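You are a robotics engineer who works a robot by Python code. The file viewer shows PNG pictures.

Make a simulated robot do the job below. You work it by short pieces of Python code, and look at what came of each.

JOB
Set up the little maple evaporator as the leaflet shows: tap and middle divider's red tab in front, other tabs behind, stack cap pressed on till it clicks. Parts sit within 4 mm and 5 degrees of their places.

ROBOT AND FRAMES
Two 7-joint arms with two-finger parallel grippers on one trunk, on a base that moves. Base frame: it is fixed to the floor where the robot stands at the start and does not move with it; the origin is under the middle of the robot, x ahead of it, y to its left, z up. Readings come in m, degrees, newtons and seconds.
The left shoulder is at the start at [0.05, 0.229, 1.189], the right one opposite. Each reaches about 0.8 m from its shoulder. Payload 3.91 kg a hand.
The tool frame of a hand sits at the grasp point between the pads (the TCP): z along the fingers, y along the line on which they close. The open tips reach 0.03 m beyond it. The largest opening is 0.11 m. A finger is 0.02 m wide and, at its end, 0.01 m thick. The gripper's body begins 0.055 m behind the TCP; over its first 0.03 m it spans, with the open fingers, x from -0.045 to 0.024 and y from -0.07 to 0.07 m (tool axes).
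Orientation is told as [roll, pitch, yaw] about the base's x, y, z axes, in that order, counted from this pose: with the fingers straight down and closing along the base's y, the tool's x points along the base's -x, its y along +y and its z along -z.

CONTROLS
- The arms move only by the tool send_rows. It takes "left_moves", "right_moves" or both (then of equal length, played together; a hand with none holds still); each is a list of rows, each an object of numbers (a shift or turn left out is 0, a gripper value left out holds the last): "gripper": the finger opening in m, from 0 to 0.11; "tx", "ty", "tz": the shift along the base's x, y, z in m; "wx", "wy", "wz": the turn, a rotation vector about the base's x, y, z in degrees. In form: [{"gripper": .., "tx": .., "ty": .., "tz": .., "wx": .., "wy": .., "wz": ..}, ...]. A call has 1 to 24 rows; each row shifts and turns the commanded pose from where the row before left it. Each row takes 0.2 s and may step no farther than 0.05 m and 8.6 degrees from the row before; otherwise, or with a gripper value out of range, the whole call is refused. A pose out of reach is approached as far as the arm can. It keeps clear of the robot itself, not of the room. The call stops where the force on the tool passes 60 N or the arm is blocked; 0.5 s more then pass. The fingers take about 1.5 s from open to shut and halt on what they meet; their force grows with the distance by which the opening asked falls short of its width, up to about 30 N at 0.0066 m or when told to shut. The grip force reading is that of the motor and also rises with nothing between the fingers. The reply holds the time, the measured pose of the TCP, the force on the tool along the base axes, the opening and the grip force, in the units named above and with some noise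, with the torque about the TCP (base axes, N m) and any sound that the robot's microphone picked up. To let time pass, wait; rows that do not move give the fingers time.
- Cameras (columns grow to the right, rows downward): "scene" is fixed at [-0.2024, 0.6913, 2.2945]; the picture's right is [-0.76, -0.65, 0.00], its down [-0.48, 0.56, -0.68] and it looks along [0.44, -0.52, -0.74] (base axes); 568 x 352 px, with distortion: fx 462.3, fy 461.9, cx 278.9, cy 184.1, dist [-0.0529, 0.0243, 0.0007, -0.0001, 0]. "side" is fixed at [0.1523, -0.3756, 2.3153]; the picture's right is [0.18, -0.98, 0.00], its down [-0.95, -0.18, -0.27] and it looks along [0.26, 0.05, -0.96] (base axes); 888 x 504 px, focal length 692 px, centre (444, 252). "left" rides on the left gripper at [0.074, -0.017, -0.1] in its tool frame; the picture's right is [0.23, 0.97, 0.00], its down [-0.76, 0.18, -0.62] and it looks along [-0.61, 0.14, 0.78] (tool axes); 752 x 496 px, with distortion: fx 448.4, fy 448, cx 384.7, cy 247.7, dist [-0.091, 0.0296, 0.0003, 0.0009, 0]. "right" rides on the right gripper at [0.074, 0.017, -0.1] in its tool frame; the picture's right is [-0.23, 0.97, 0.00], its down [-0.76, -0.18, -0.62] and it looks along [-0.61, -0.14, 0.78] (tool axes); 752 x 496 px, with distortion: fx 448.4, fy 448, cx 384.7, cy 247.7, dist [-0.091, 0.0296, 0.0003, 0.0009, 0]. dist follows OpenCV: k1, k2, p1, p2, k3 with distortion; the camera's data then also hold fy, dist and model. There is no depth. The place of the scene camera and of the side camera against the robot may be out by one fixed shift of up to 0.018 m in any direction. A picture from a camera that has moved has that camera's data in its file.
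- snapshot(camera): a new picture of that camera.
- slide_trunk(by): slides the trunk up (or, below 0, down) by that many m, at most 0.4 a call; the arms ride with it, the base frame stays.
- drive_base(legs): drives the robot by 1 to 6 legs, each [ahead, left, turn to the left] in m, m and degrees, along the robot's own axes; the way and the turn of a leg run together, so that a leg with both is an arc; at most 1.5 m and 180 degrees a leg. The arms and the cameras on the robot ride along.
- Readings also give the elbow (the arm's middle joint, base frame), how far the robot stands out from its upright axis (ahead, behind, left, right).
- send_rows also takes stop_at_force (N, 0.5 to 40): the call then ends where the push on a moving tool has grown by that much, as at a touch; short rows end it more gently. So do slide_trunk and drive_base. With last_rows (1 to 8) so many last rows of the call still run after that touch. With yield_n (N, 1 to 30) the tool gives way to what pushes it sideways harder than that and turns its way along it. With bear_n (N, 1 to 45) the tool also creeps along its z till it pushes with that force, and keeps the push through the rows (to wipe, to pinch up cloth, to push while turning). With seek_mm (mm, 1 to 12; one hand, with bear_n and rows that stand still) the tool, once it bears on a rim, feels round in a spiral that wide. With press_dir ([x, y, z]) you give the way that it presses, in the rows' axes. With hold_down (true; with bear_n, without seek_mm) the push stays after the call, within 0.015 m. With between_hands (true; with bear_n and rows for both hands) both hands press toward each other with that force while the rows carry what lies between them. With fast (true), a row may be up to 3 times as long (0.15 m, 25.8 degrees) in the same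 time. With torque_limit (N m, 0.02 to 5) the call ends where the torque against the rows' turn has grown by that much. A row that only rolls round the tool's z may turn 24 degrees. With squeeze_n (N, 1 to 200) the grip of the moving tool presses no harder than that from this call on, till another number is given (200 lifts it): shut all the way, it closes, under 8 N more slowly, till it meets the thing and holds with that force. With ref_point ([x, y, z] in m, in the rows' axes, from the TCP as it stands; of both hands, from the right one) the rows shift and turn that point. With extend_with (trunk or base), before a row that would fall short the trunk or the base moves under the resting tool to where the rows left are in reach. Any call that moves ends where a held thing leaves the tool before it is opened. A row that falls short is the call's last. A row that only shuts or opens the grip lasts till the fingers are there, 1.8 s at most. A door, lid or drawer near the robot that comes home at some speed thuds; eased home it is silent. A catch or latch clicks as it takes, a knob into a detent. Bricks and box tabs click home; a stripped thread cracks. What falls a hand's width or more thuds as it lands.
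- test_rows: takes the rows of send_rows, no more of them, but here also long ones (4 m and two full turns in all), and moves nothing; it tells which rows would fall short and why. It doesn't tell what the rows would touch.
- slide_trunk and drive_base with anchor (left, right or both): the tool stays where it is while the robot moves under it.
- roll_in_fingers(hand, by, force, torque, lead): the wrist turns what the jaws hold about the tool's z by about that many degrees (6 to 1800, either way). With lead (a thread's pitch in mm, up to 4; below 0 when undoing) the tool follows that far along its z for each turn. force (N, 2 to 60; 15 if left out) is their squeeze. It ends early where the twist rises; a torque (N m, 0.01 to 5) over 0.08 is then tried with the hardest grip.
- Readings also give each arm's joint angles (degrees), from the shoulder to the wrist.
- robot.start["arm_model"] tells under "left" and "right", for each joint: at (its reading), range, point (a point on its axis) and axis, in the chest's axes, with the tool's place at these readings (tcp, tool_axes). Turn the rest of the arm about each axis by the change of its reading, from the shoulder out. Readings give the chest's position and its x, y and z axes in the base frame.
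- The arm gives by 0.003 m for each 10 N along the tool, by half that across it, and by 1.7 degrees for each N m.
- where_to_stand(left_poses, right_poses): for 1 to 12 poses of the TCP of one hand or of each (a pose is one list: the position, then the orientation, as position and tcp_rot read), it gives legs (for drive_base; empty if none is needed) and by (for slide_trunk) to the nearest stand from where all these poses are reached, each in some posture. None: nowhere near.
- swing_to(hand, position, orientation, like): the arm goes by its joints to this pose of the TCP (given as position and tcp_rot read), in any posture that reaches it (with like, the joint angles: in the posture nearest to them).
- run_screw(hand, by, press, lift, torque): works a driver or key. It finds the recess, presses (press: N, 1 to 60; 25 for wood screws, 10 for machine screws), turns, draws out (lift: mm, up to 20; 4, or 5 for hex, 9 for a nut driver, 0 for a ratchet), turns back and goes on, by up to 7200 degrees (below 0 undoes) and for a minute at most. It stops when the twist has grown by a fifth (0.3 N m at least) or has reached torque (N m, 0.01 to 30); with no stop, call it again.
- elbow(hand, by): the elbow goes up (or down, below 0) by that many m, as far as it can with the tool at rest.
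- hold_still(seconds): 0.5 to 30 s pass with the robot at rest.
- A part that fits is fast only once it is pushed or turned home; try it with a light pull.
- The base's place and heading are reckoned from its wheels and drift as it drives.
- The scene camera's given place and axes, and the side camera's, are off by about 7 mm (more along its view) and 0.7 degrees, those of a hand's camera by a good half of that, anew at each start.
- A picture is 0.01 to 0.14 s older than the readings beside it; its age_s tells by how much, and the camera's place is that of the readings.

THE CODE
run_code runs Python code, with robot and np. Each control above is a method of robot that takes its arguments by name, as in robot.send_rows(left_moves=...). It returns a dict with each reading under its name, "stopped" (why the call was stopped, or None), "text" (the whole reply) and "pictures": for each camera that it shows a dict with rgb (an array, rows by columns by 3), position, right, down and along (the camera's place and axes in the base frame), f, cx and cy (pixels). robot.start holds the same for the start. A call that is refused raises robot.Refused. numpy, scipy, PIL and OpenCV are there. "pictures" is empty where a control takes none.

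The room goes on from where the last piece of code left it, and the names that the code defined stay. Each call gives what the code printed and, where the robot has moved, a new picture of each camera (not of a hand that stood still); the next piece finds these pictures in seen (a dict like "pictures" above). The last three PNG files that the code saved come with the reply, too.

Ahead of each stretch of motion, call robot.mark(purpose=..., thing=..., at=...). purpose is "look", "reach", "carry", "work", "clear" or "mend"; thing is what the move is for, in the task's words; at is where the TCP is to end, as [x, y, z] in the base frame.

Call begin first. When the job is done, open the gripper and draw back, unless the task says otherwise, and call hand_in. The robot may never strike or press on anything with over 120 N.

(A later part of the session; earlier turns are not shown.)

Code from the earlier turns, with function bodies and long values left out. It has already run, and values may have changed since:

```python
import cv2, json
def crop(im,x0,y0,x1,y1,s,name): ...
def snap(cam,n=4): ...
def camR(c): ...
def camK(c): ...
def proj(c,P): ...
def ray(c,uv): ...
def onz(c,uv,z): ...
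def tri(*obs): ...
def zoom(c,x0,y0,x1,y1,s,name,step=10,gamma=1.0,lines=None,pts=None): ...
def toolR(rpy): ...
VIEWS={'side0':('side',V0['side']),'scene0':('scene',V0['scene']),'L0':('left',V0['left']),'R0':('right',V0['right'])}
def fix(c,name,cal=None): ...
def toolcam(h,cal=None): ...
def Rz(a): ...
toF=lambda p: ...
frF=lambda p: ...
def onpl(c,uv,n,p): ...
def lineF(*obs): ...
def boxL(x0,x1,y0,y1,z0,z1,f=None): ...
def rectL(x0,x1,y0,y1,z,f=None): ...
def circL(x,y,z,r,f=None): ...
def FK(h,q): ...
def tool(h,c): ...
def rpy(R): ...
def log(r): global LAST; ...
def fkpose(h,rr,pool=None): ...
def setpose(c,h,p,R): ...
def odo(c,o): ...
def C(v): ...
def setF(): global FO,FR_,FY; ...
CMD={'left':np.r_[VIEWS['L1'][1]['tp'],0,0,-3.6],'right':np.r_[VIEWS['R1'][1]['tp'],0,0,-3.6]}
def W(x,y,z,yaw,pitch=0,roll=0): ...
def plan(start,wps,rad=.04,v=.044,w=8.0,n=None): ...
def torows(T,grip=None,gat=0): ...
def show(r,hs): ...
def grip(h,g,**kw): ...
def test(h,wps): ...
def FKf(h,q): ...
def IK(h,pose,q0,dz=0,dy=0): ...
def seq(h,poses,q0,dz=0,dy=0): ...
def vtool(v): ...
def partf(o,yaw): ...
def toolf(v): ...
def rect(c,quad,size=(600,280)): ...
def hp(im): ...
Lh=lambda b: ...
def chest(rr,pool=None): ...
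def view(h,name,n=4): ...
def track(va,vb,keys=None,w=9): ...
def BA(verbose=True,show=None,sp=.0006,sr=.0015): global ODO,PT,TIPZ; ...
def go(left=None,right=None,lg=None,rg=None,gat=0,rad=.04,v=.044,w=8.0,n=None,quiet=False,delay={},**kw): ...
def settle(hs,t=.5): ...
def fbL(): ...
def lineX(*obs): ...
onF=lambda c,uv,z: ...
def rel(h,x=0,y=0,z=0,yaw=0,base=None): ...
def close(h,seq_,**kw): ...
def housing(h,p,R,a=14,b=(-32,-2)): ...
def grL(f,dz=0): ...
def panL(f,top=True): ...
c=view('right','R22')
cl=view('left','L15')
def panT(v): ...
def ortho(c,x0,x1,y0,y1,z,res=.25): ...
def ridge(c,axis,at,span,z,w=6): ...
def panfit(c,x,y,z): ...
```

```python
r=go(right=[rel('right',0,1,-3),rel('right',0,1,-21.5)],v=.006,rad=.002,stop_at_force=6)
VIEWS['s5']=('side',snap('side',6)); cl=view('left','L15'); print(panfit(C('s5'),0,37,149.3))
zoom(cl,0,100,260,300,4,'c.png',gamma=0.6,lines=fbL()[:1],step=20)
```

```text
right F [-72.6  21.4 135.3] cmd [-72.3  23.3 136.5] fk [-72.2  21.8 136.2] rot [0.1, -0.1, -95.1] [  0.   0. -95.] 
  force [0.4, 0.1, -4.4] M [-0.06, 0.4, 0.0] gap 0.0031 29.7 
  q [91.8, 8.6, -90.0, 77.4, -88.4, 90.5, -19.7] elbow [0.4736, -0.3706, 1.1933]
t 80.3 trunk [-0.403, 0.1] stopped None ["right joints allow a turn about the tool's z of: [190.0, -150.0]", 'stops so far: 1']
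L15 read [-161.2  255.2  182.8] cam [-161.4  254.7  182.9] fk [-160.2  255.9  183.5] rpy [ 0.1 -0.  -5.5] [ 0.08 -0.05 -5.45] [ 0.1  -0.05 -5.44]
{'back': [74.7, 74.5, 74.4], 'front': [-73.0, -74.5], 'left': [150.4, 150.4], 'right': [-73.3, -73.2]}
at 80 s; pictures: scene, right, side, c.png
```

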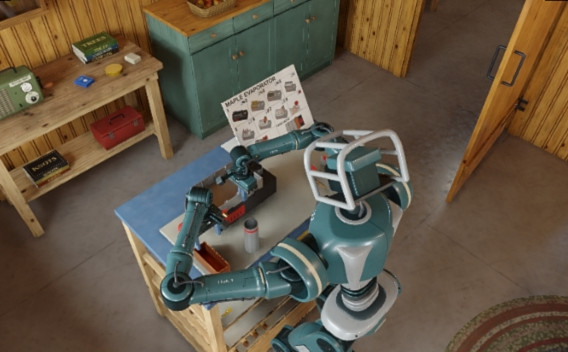

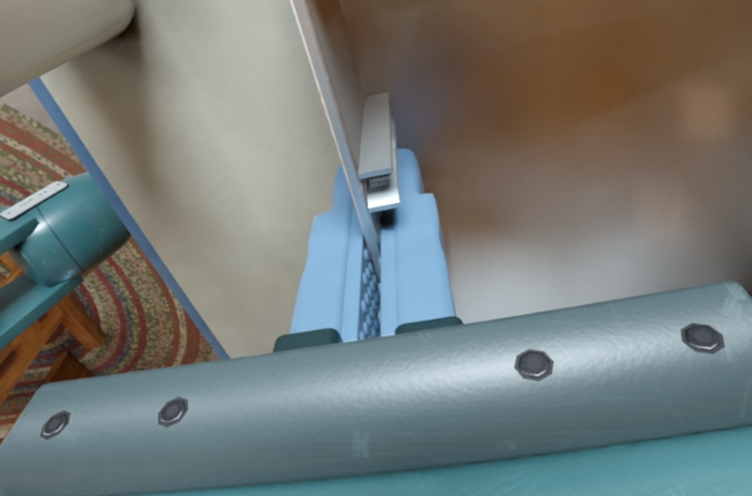

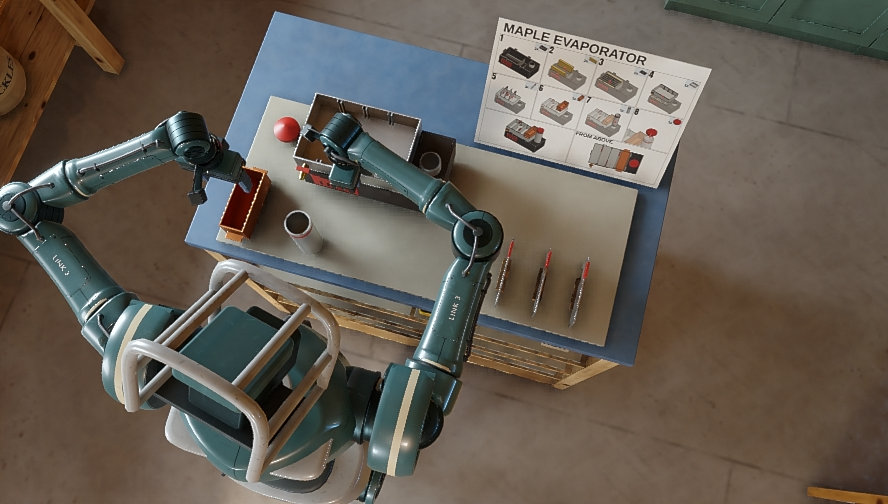

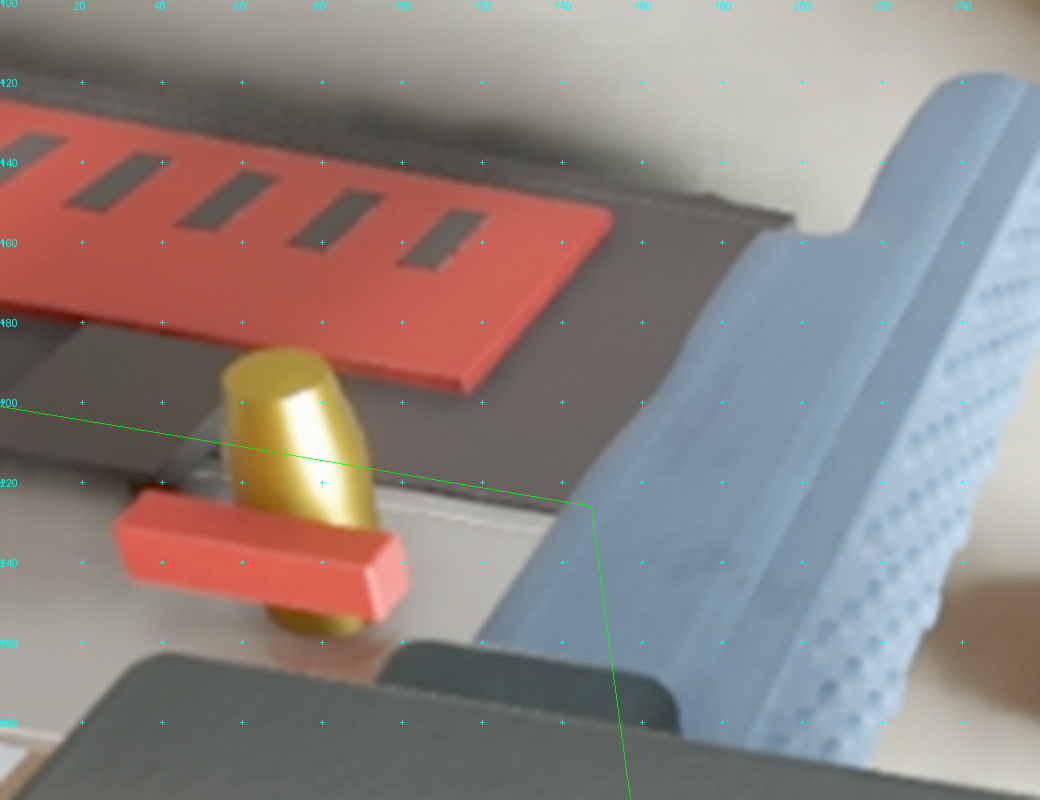

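```python
r=go(right=[rel('right',0,-1.3,-4)],v=.003,stop_at_force=6)
r=settle(['right'])
assert r['right_wrist_force'][2]>-3
robot.mark(purpose='clear',thing='pan',at=rel('right',0,0,70)[:3].tolist())
r=robot.send_rows(right_moves=[{'gripper':.008},{'gripper':.020},{}]); log(r); show(r,['right'])
VIEWS['s5']=('side',snap('side',6)); cl=view('left','L15'); print(panfit(C('s5'),0,37,149.3)); c=view('right','R23')
zoom(cl,0,100,260,300,4,'c.png',gamma=0.6,lines=fbL()[:1],step=20)
for k in('d1B','d1F','d2B','d2F','d3B','d3F'): print(k,toF(PT[k]))
print(toF(onpl(C('R3'),[(340.5,312),(347,244),(519.5,270),(529,296),(593,285),(580,260),(400.5,238),(519,217),(572,205),(507,238)],FR_[:,1],frF([0,-318.3,0]))))
print(toF(onpl(C('R19'),[(249,166),(192,292),(148,300)],FR_[:,1],frF([0,-318.3,0]))))
```

```text
right F [-72.9  21.1 135.3] cmd [-72.8  21.1 135.7] fk [-72.6  21.1 136.1] rot [0.1, 0.0, -95.1] [  0.1   0.  -95.1] 
  force [0.5, -0.5, -5.1] M [-0.06, 0.25, -0.01] gap 0.0031 29.7 
  q [91.8, 8.7, -90.0, 77.5, -88.3, 90.6, -19.6] elbow [0.4736, -0.3706, 1.1933]
t 81.5 trunk [-0.403, 0.1] stopped stopped in row 3 (right hand): the force on the tool changed by as much as was asked; the commanded pose now lies on the row's line, as far along as the tool got ["right joints allow a turn about the tool's z of: [190.0, -150.0]", 'stops so far: 1', "stopped in row 3 (right hand): the force on the tool changed by as much as was asked; the commanded pose now lies on the row's line, as far along as the tool got"]
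right F [-74.3  21.2 136.9] cmd [-72.8  21.1 135.7] fk [-73.1  23.3 136.2] rot [0.1, 0.1, -95.2] [  0.1   0.  -95.1] 
  force [0.9, -1.4, -2.1] M [-0.16, 0.39, -0.08] gap 0.0031 30.1 
  q [91.8, 8.4, -90.0, 77.4, -88.4, 90.5, -19.5] elbow [0.474, -0.3667, 1.1937]
t 82.0 trunk [-0.403, 0.1] stopped None ['left_mean force: [-0.27, -0.15, -0.38]', 'right_mean force: [-0.12, -0.62, -3.88]', 'stops so far: 1']
right F [-72.6  23.4 135.7] cmd [-72.8  21.1 135.7] fk [-72.5  23.5 135.7] rot [0.1, -0.2, -95.1] [  0.1   0.  -95.1] 
  force [0.0, -0.1, -0.5] M [-0.01, 0.01, 0.02] gap 0.0199 0.0 
  q [91.8, 8.2, -90.1, 77.0, -88.3, 90.6, -19.7] elbow [0.4742, -0.3665, 1.1913]
t 83.0 trunk [-0.403, 0.1] stopped None ['left_mean force: [-0.06, -0.07, -0.11]', 'right_mean force: [0.11, -0.33, -0.55]', "right joints allow a turn about the tool's z of: [190.0, -150.0]", 'stops so far: 1']
L15 read [-161.3  255.1  182.8] cam [-161.5  254.7  182.8] fk [-160.2  255.9  183.5] rpy [ 0.1 -0.  -5.5] [ 0.09 -0.05 -5.45] [ 0.1  -0.05 -5.44]
{'back': [74.4, 74.2, 74.0], 'front': [-73.2, -77.1], 'left': [151.0, 151.0], 'right': [-72.8, -72.6]}
R23 read [-72.6  23.4 135.7] cam [-72.6  21.5 136.7] fk [-72.5  23.5 135.7] rpy [  0.1  -0.2 -95.1] [ -0.     0.02 -95.1 ] [ -0.01  -0.04 -95.11]
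d1B [ -89.8012 -319.5828   59.8283]
d1F [-232.2073 -319.4407   60.0142]
d2B [ -90.217  -399.7052   59.8921]
d2F [-232.5738 -399.2086   60.0973]
d3B [ -90.339  -479.8363   59.881 ]
d3F [-232.8072 -479.1185   60.0424]
[[-231.7518 -318.3      60.0505]
 [-232.2267 -318.3       0.8989]
 [-134.6465 -318.3      49.8364]
 [-134.3946 -318.3      69.277 ]
 [-102.9715 -318.3      68.7832]
 [-103.0631 -318.3      49.805 ]
 [-197.4784 -318.3       4.4127]
 [-124.3826 -318.3       4.0802]
 [ -91.7179 -318.3       1.3233]
 [-135.3859 -318.3      21.879 ]]
[[ -90.9351 -318.3       1.2454]
 [ -89.7037 -318.3      62.3875]
 [-101.462  -318.3      62.4586]]
at 83 s; pictures: scene, right, side, c.png
```

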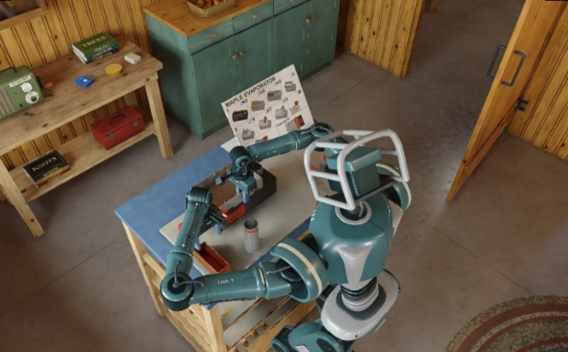

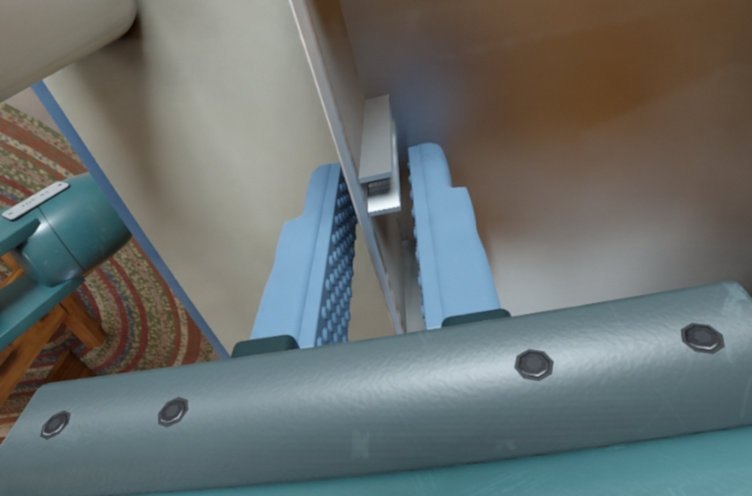

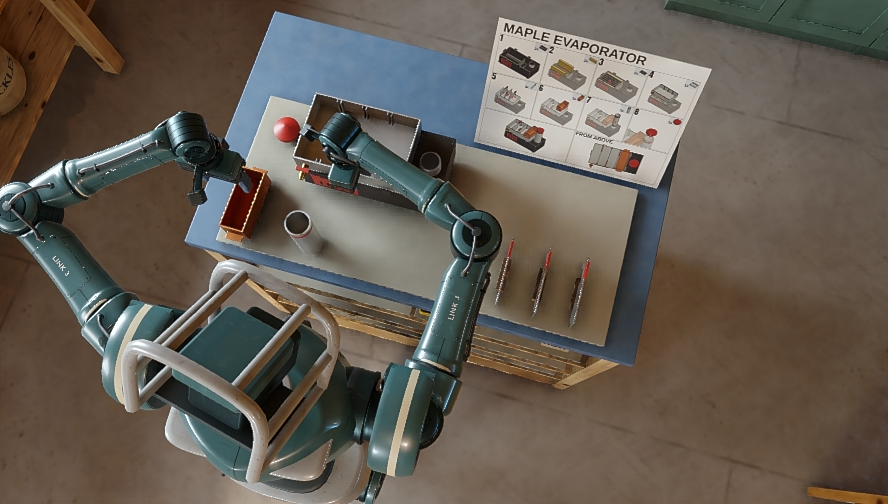

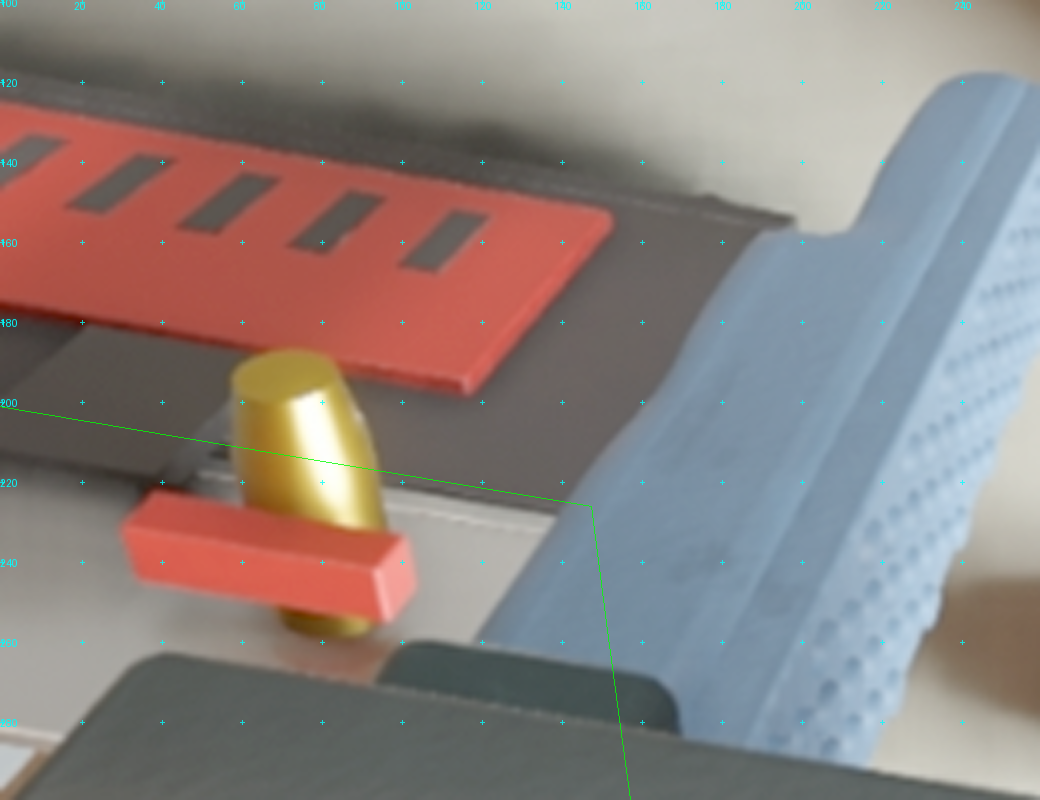

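```python
CMD['right'][:3]=vtool('R23')[0]; CMD['right'][3:]=[0,0,FY-90]
def dc(i):
    a,b=toF(PT[f'd{i}B']),toF(PT[f'd{i}F']); d=a-b; return (a+b)/2,np.degrees(np.arctan2(d[1],d[0]))
d3,y3=dc(3); print(d3,y3)
G=W(d3[0]-6,d3[1]-.8,66,y3-180,pitch=18)
wp=[rel('right',0,0,70),W(d3[0]-6,d3[1]-.8,165,y3-180,pitch=18),G]
test('right',wp+[W(d3[0]-6,d3[1],150,-180,pitch=18),W(-80,-150,245,-180,pitch=18),W(-6,98.6,245,-180,pitch=18),W(-6,98.6,168,-180,pitch=18)])
robot.mark(purpose='reach',thing='first divider',at=G[:3].tolist())
r=go(right=wp,rad=[.02,.05],quiet=True); r=settle(['right'])
c=view('right','R24')
def divL(f):
    L=[]
    for y in(-1.5,1.5): L.append(f([(-71.1,y,0),(-71.1,y,60),(71.1,y,60),(71.1,y,0),(58,y,0),(58,y,21),(26,y,21),(26,y,0),(-71.1,y,0)]))
    return L+boxL(26,58,-2.5,2.5,50,70,f)[1:2]
zoom(c,200,0,600,330,3.5,'a.png',gamma=0.7,lines=divL(partf([d3[0],d3[1],0],y3)))
VIEWS['s6']=('side',snap('side',8)); print(panfit(C('s6'),0,38,149.5))
zoom(C('s6'),280,80,465,220,8,'b.png',gamma=0.7,lines=panL(partf([.4,39.1,100],0))[2:],step=20)
```

```text
[-161.5731 -479.4774   59.9617] -0.2886869169909032
right every row is in reach 

right F [-168.3 -479.9   64.6] cmd [-167.6 -480.3   66. ] fk [-166.4 -479.    65.6] rot [-0.2, 18.0, 174.9] [   0.    18.  -185.3] 
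  force [0.1, 0.1, -0.2] M [0.0, 0.02, -0.02] gap 0.0199 0.0 
  q [79.3, 96.6, -92.4, 111.7, -99.5, 60.2, 19.1] elbow [0.1335, -0.6301, 1.1852]
t 87.3 trunk [-0.403, 0.1] stopped None ['left_mean force: [0.1, 0.12, 0.27]', 'right_mean force: [-0.04, 0.34, -0.25]', 'stops so far: 1']
R24 read [-168.3 -479.9   64.6] cam [-167.9 -481.2   65.5] fk [-166.4 -479.    65.6] rpy [ -0.2  18.  174.9] [ -0.15  18.03 174.93] [ -0.22  18.06 174.85]
{'back': [74.3, 74.1, 73.9], 'front': [-73.3, -73.6], 'left': [150.9, 150.9], 'right': [-72.9, -72.7]}
at 87 s; pictures: scene, right, side, a.png, b.png
```

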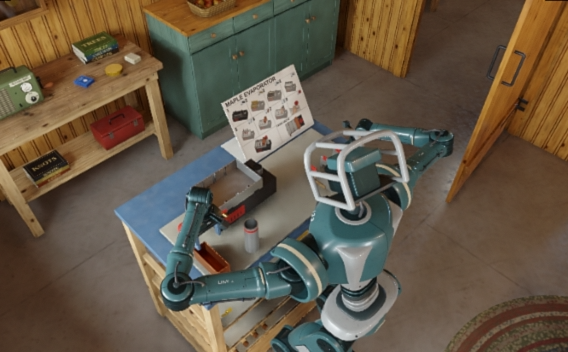

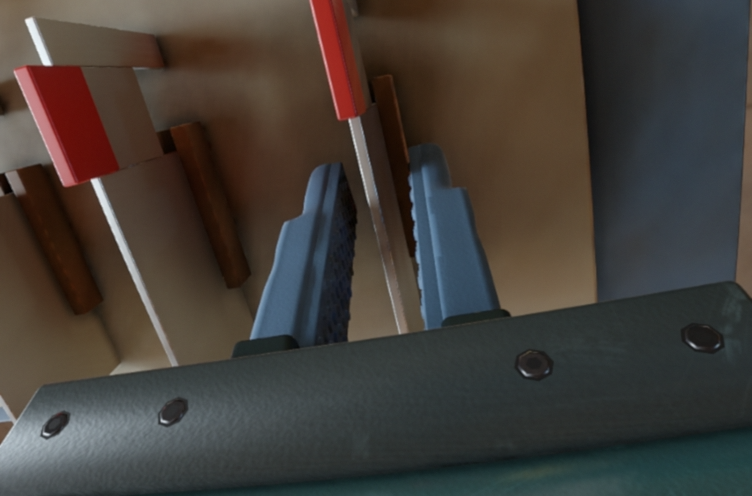

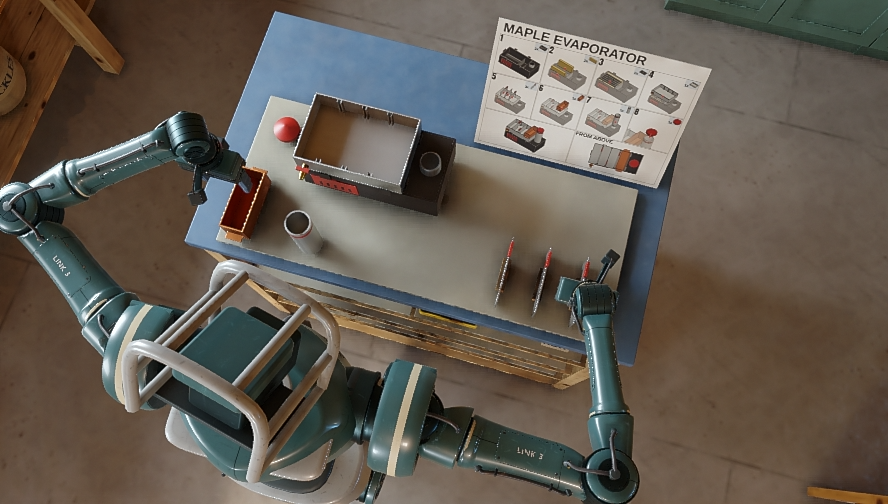

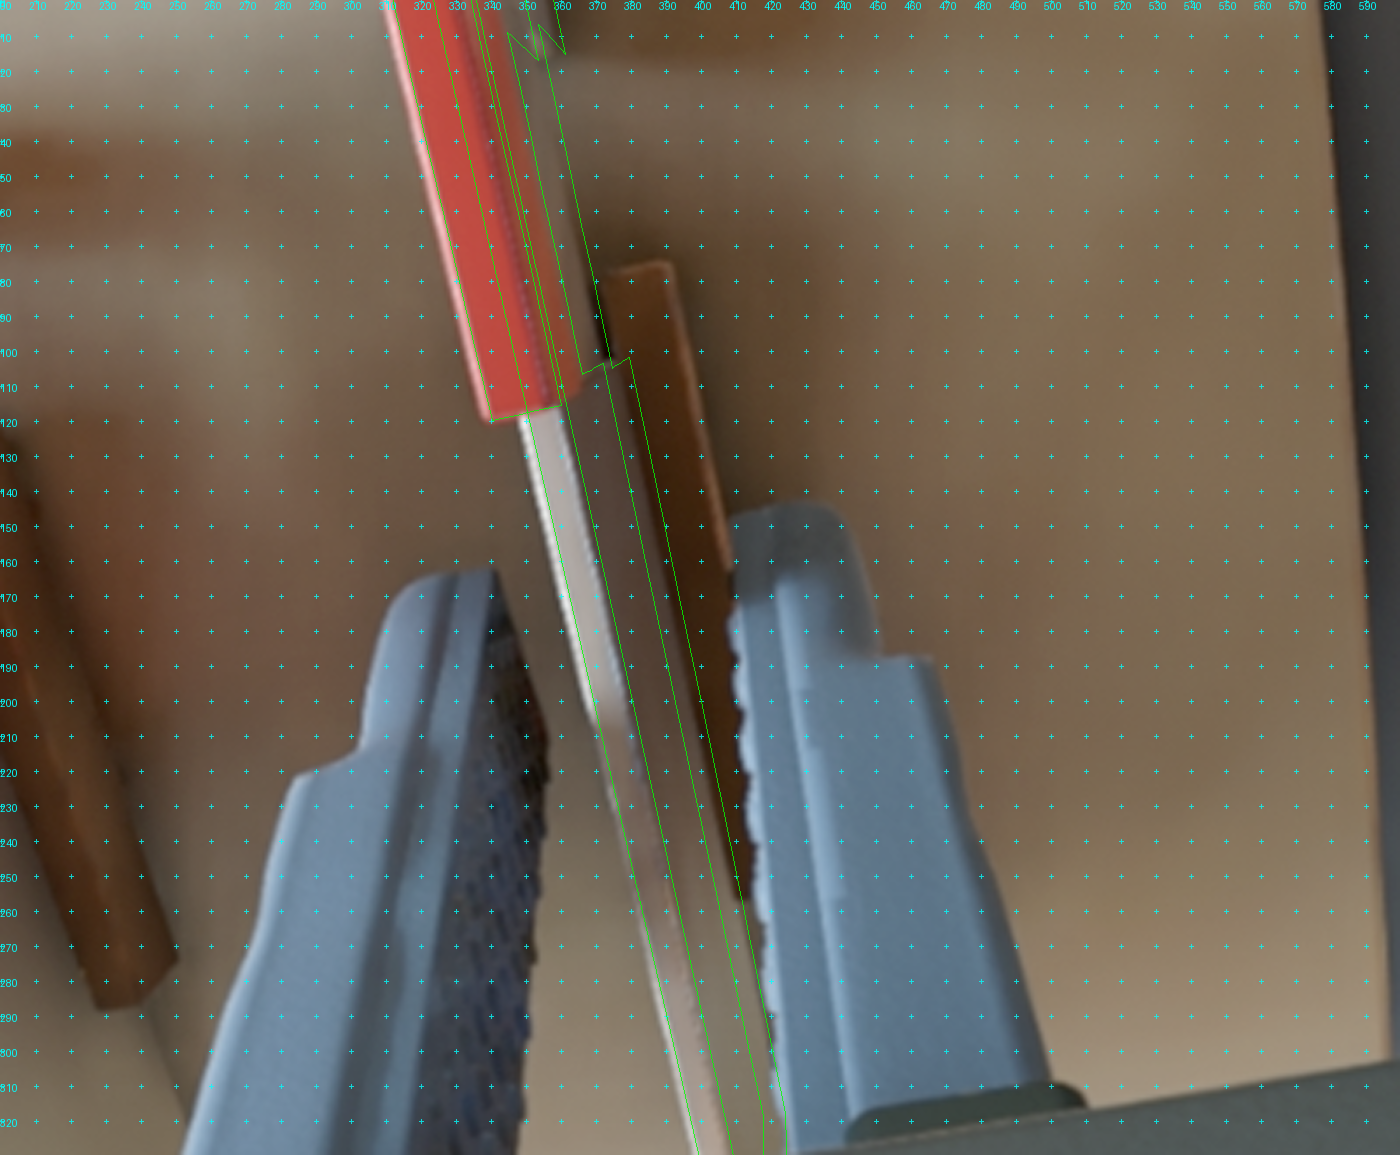

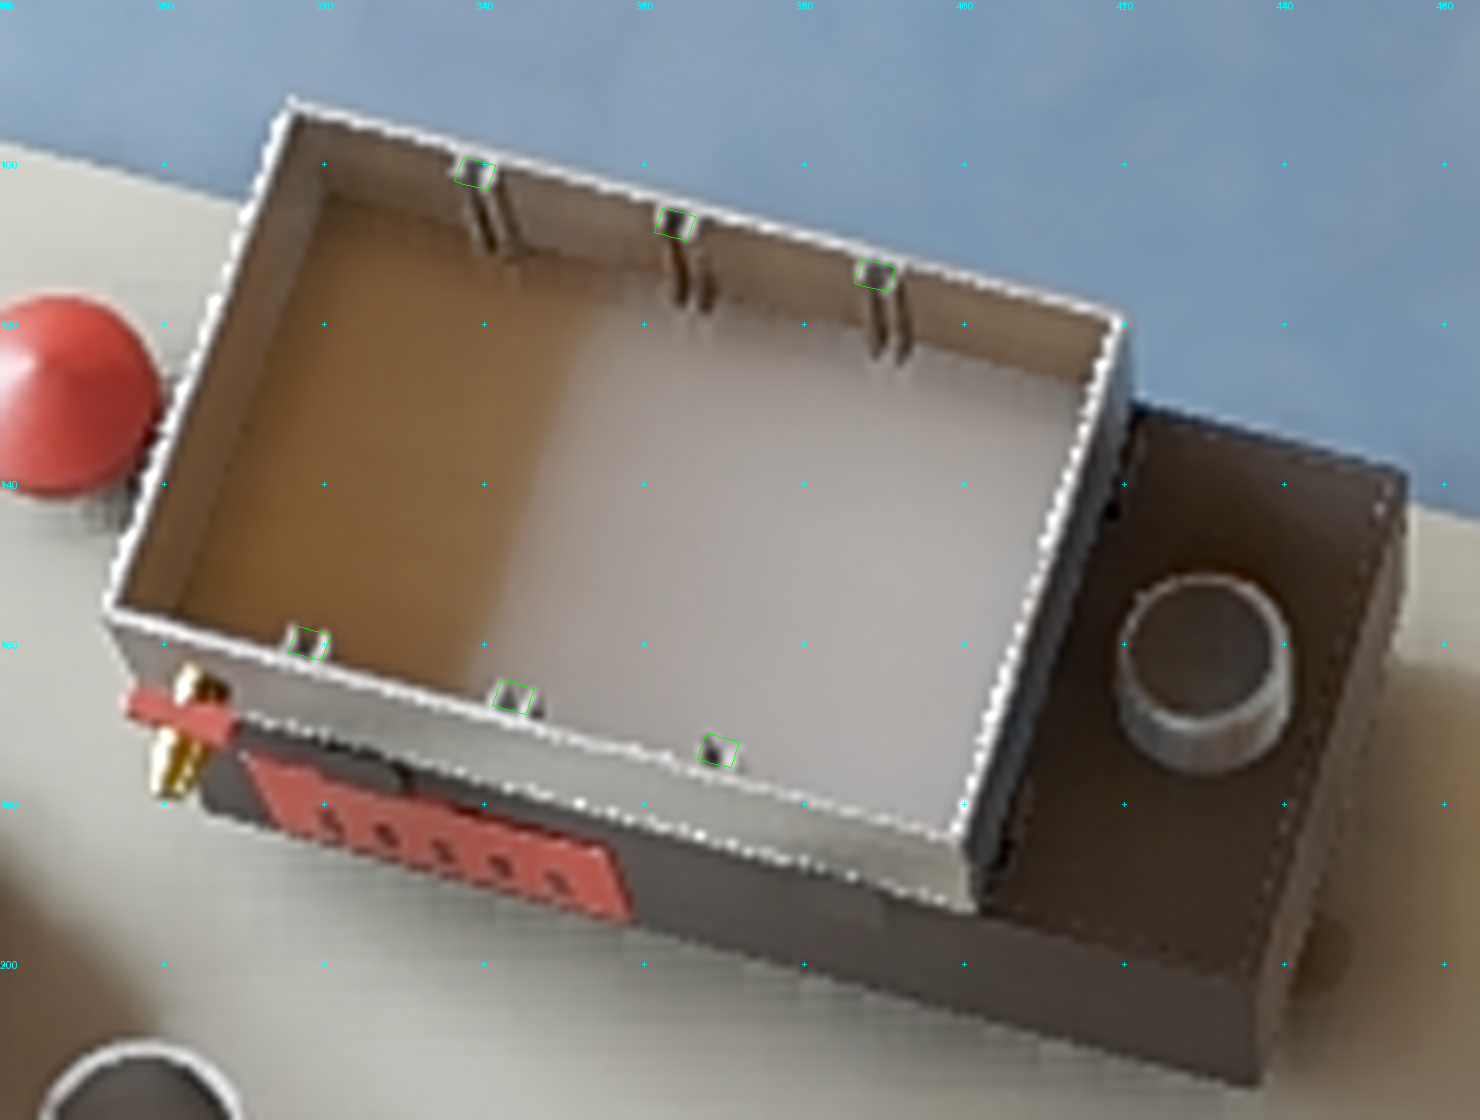

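```python
r=go(right=[rel('right',0,.6,0)],rg=.008,quiet=True)
r=close('right',[.0045,0.0]); assert .002<r['right_finger_gap']<.004
def inhand(v,f):
    p,R=vtool(v); o=(f([[0,0,0]])[0]-p)@R; A=(f(np.eye(3)*1000)-f([[0,0,0]]))@R
    return lambda v2:(lambda q:toolf(v2)(o*1000+np.array(q,float)@A))
IH=inhand('R24',partf([d3[0],-479.8,0],y3)); view('right','R25')
robot.mark(purpose='carry',thing='first divider, into the left slot with its tab behind',at=frF([-5.4,98.4,168]).tolist())
r=go(right=[rel('right',0,0,125),W(-75,-160,245,-180.1,pitch=18),W(-5.4,98.4,243,-180.1,pitch=18),W(-5.4,98.4,221,-180.1,pitch=18)],rad=[.04,.08,.012],quiet=True); r=settle(['right'])
PF=partf([.35,39.05,100],-.1)
def panL(f,top=True):
    L=rectL(-75,75,-113.3,113.3,49.5,f)+rectL(-72,72,-110.3,110.3,49.5,f)+rectL(-72,72,-110.3,110.3,2.5,f)
    for y in(59.3,5.5,-48.3):
        for s in(-1,1): L+=rectL(s*64.7,s*72,y-4.8,y+4.8,49.5,f)
    return L
c=view('right','R26'); VIEWS['s7']=('side',snap('side',8))
print(toF(IH('R26')([(-71.1,0,0),(71.1,0,0)])))
zoom(c,130,0,752,340,2.6,'a.png',gamma=0.8,lines=panL(PF)+divL(IH('R26'))[2:])
zoom(C('s7'),290,70,400,185,11,'b.png',gamma=0.8,lines=divL(IH('R26'))[:1],step=10)
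```

```text
right F [-168.3 -479.7   64.6] cmd [-167.6 -479.7   66. ] fk [-166.9 -479.2   65. ] rot [-0.2, 18.0, 174.2] [   0.    18.  -185.3] 
  force [0.2, -1.1, 0.3] M [0.03, -0.03, -0.01] gap 0.0024 30.1 
  q [79.2, 96.6, -92.4, 111.8, -99.8, 60.3, 19.8] elbow [0.1335, -0.6301, 1.1852]
t 89.0 trunk [-0.403, 0.1] stopped None ['left_mean force: [-0.07, -0.09, -0.01]', 'right_mean force: [0.01, 0.13, 0.06]', "right joints allow a turn about the tool's z of: [150.0, -190.0]", 'stops so far: 1']
R25 read [-168.3 -479.7   64.6] cam [-168.3 -479.8   65.4] fk [-166.9 -479.2   65. ] rpy [ -0.2  18.  174.2] [ -0.21  17.99 174.28] [ -0.14  17.95 174.36]
right F [ -6.   97.6 221.6] cmd [ -5.4  98.4 221. ] fk [ -5.7  98.8 220. ] rot [0.1, 17.9, 174.9] [   0.    18.  -185.1] 
  force [-0.4, -0.4, -0.5] M [0.01, 0.05, -0.01] gap 0.0024 30.1 
  q [97.0, -8.1, -83.8, 56.0, -103.5, 90.7, 64.9] elbow [0.4722, -0.2809, 1.229]
t 93.7 trunk [-0.409, 0.094] stopped None ['left_mean force: [0.09, -0.14, -0.02]', 'right_mean force: [-0.19, -0.14, -0.82]', 'stops so far: 1']
R26 read [ -6.   97.6 221.6] cam [ -8.6  97.7 222. ] fk [ -5.7  98.8 220. ] rpy [  0.1  17.9 174.9] [ -0.01  17.9  174.78] [  0.    17.94 174.89]
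[[-72.0617  98.4109 156.1097]
 [ 70.1347  97.4448 155.8351]]
at 94 s; pictures: scene, right, side, a.png, b.png
```

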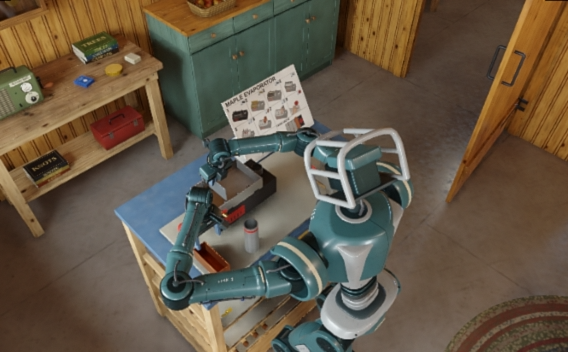

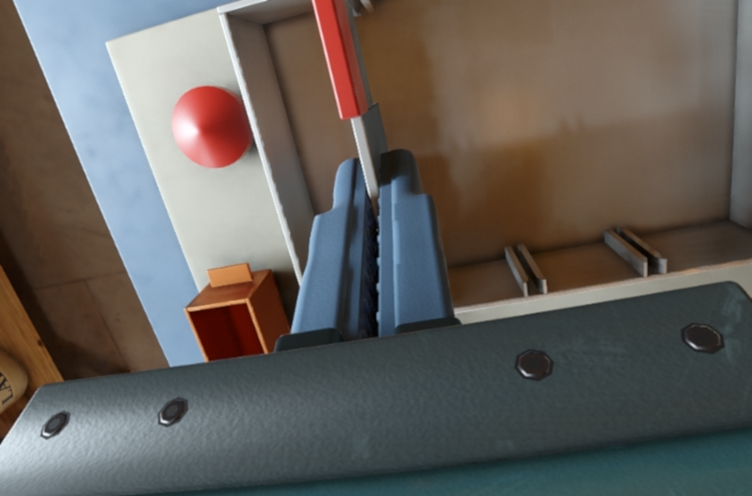

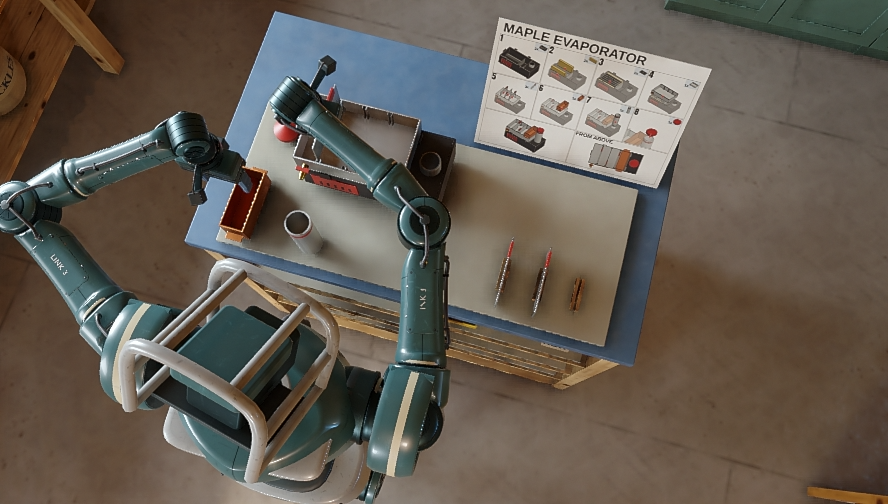

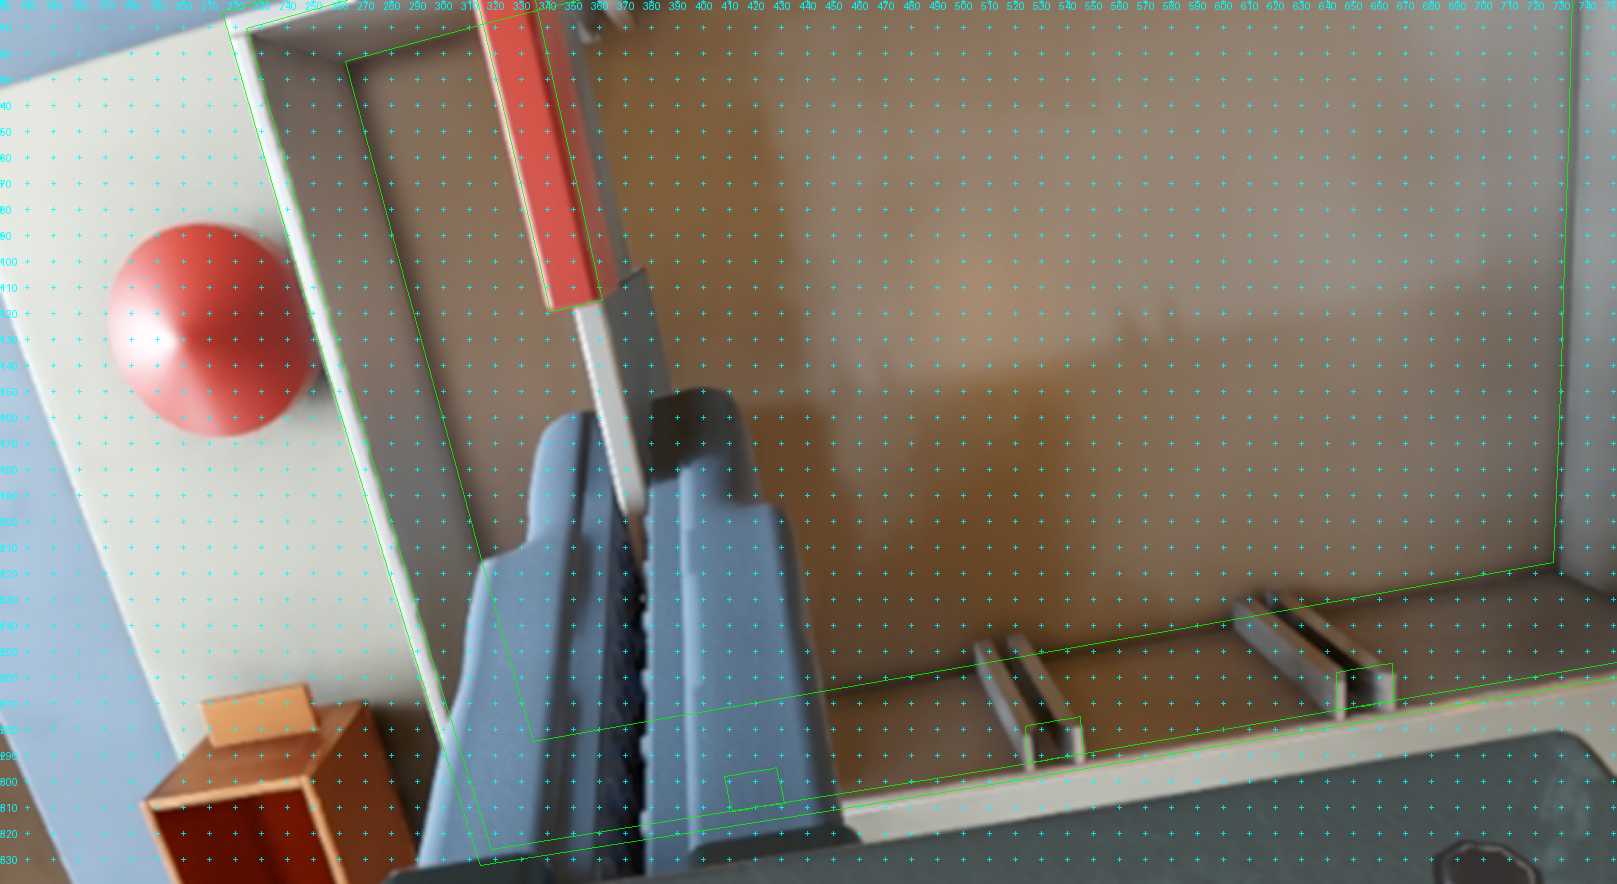

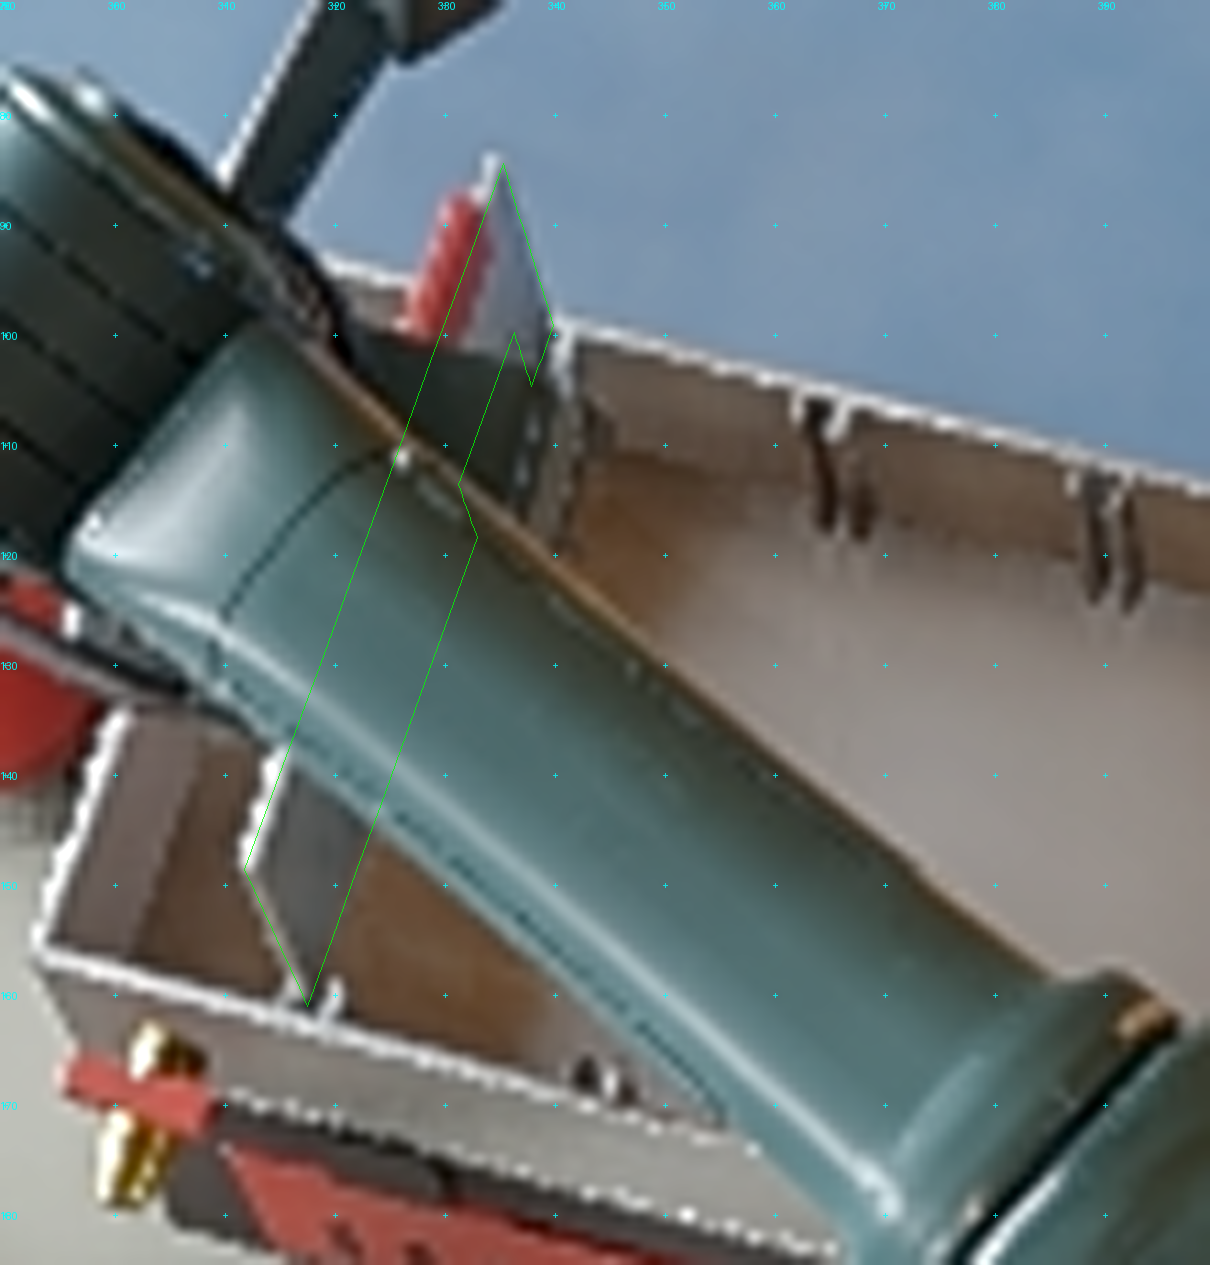

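```python
r=go(right=[rel('right',.5,.1,-3),rel('right',.5,.1,-53.5)],v=.006,rad=.002,stop_at_force=3.5)
c=view('right','R27'); VIEWS['s7']=('side',snap('side',8))
print(toF(IH('R27')([(-71.1,0,0),(71.1,0,0)])))
zoom(c,130,0,752,340,2.6,'a.png',gamma=0.8,lines=panL(PF)+divL(IH('R27'))[2:],step=20)
zoom(C('s7'),290,70,400,185,9,'b.png',gamma=0.8,step=20)
```

```text
right F [ -5.5  97.9 169.6] cmd [ -4.7  98.2 169.2] fk [ -3.9  98.5 168.7] rot [-0.1, 17.9, 174.8] [  -0.1   17.9 -185.2] 
  force [-1.1, 0.6, -0.4] M [0.04, -0.04, -0.07] gap 0.0024 29.9 
  q [92.2, -7.3, -86.9, 57.9, -106.2, 86.4, 66.9] elbow [0.4715, -0.2844, 1.2039]
t 96.9 trunk [-0.41, 0.093] stopped stopped in row 11 (right hand): the force on the tool changed by as much as was asked; the commanded pose now lies on the row's line, as far along as the tool got ["right joints allow a turn about the tool's z of: [110.0, -240.0]", 'stops so far: 1', "stopped in row 11 (right hand): the force on the tool changed by as much as was asked; the commanded pose now lies on the row's line, as far along as the tool got"]
R27 read [ -5.5  97.9 169.6] cam [ -5.5  95.8 169.3] fk [ -3.9  98.5 168.7] rpy [ -0.1  17.9 174.8] [ -0.17  18.03 174.72] [ -0.03  18.02 174.76]
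[[-70.222   98.0727 104.0321]
 [ 71.9737  96.9788 103.8867]]
at 97 s; pictures: scene, right, side, a.png, b.png
```

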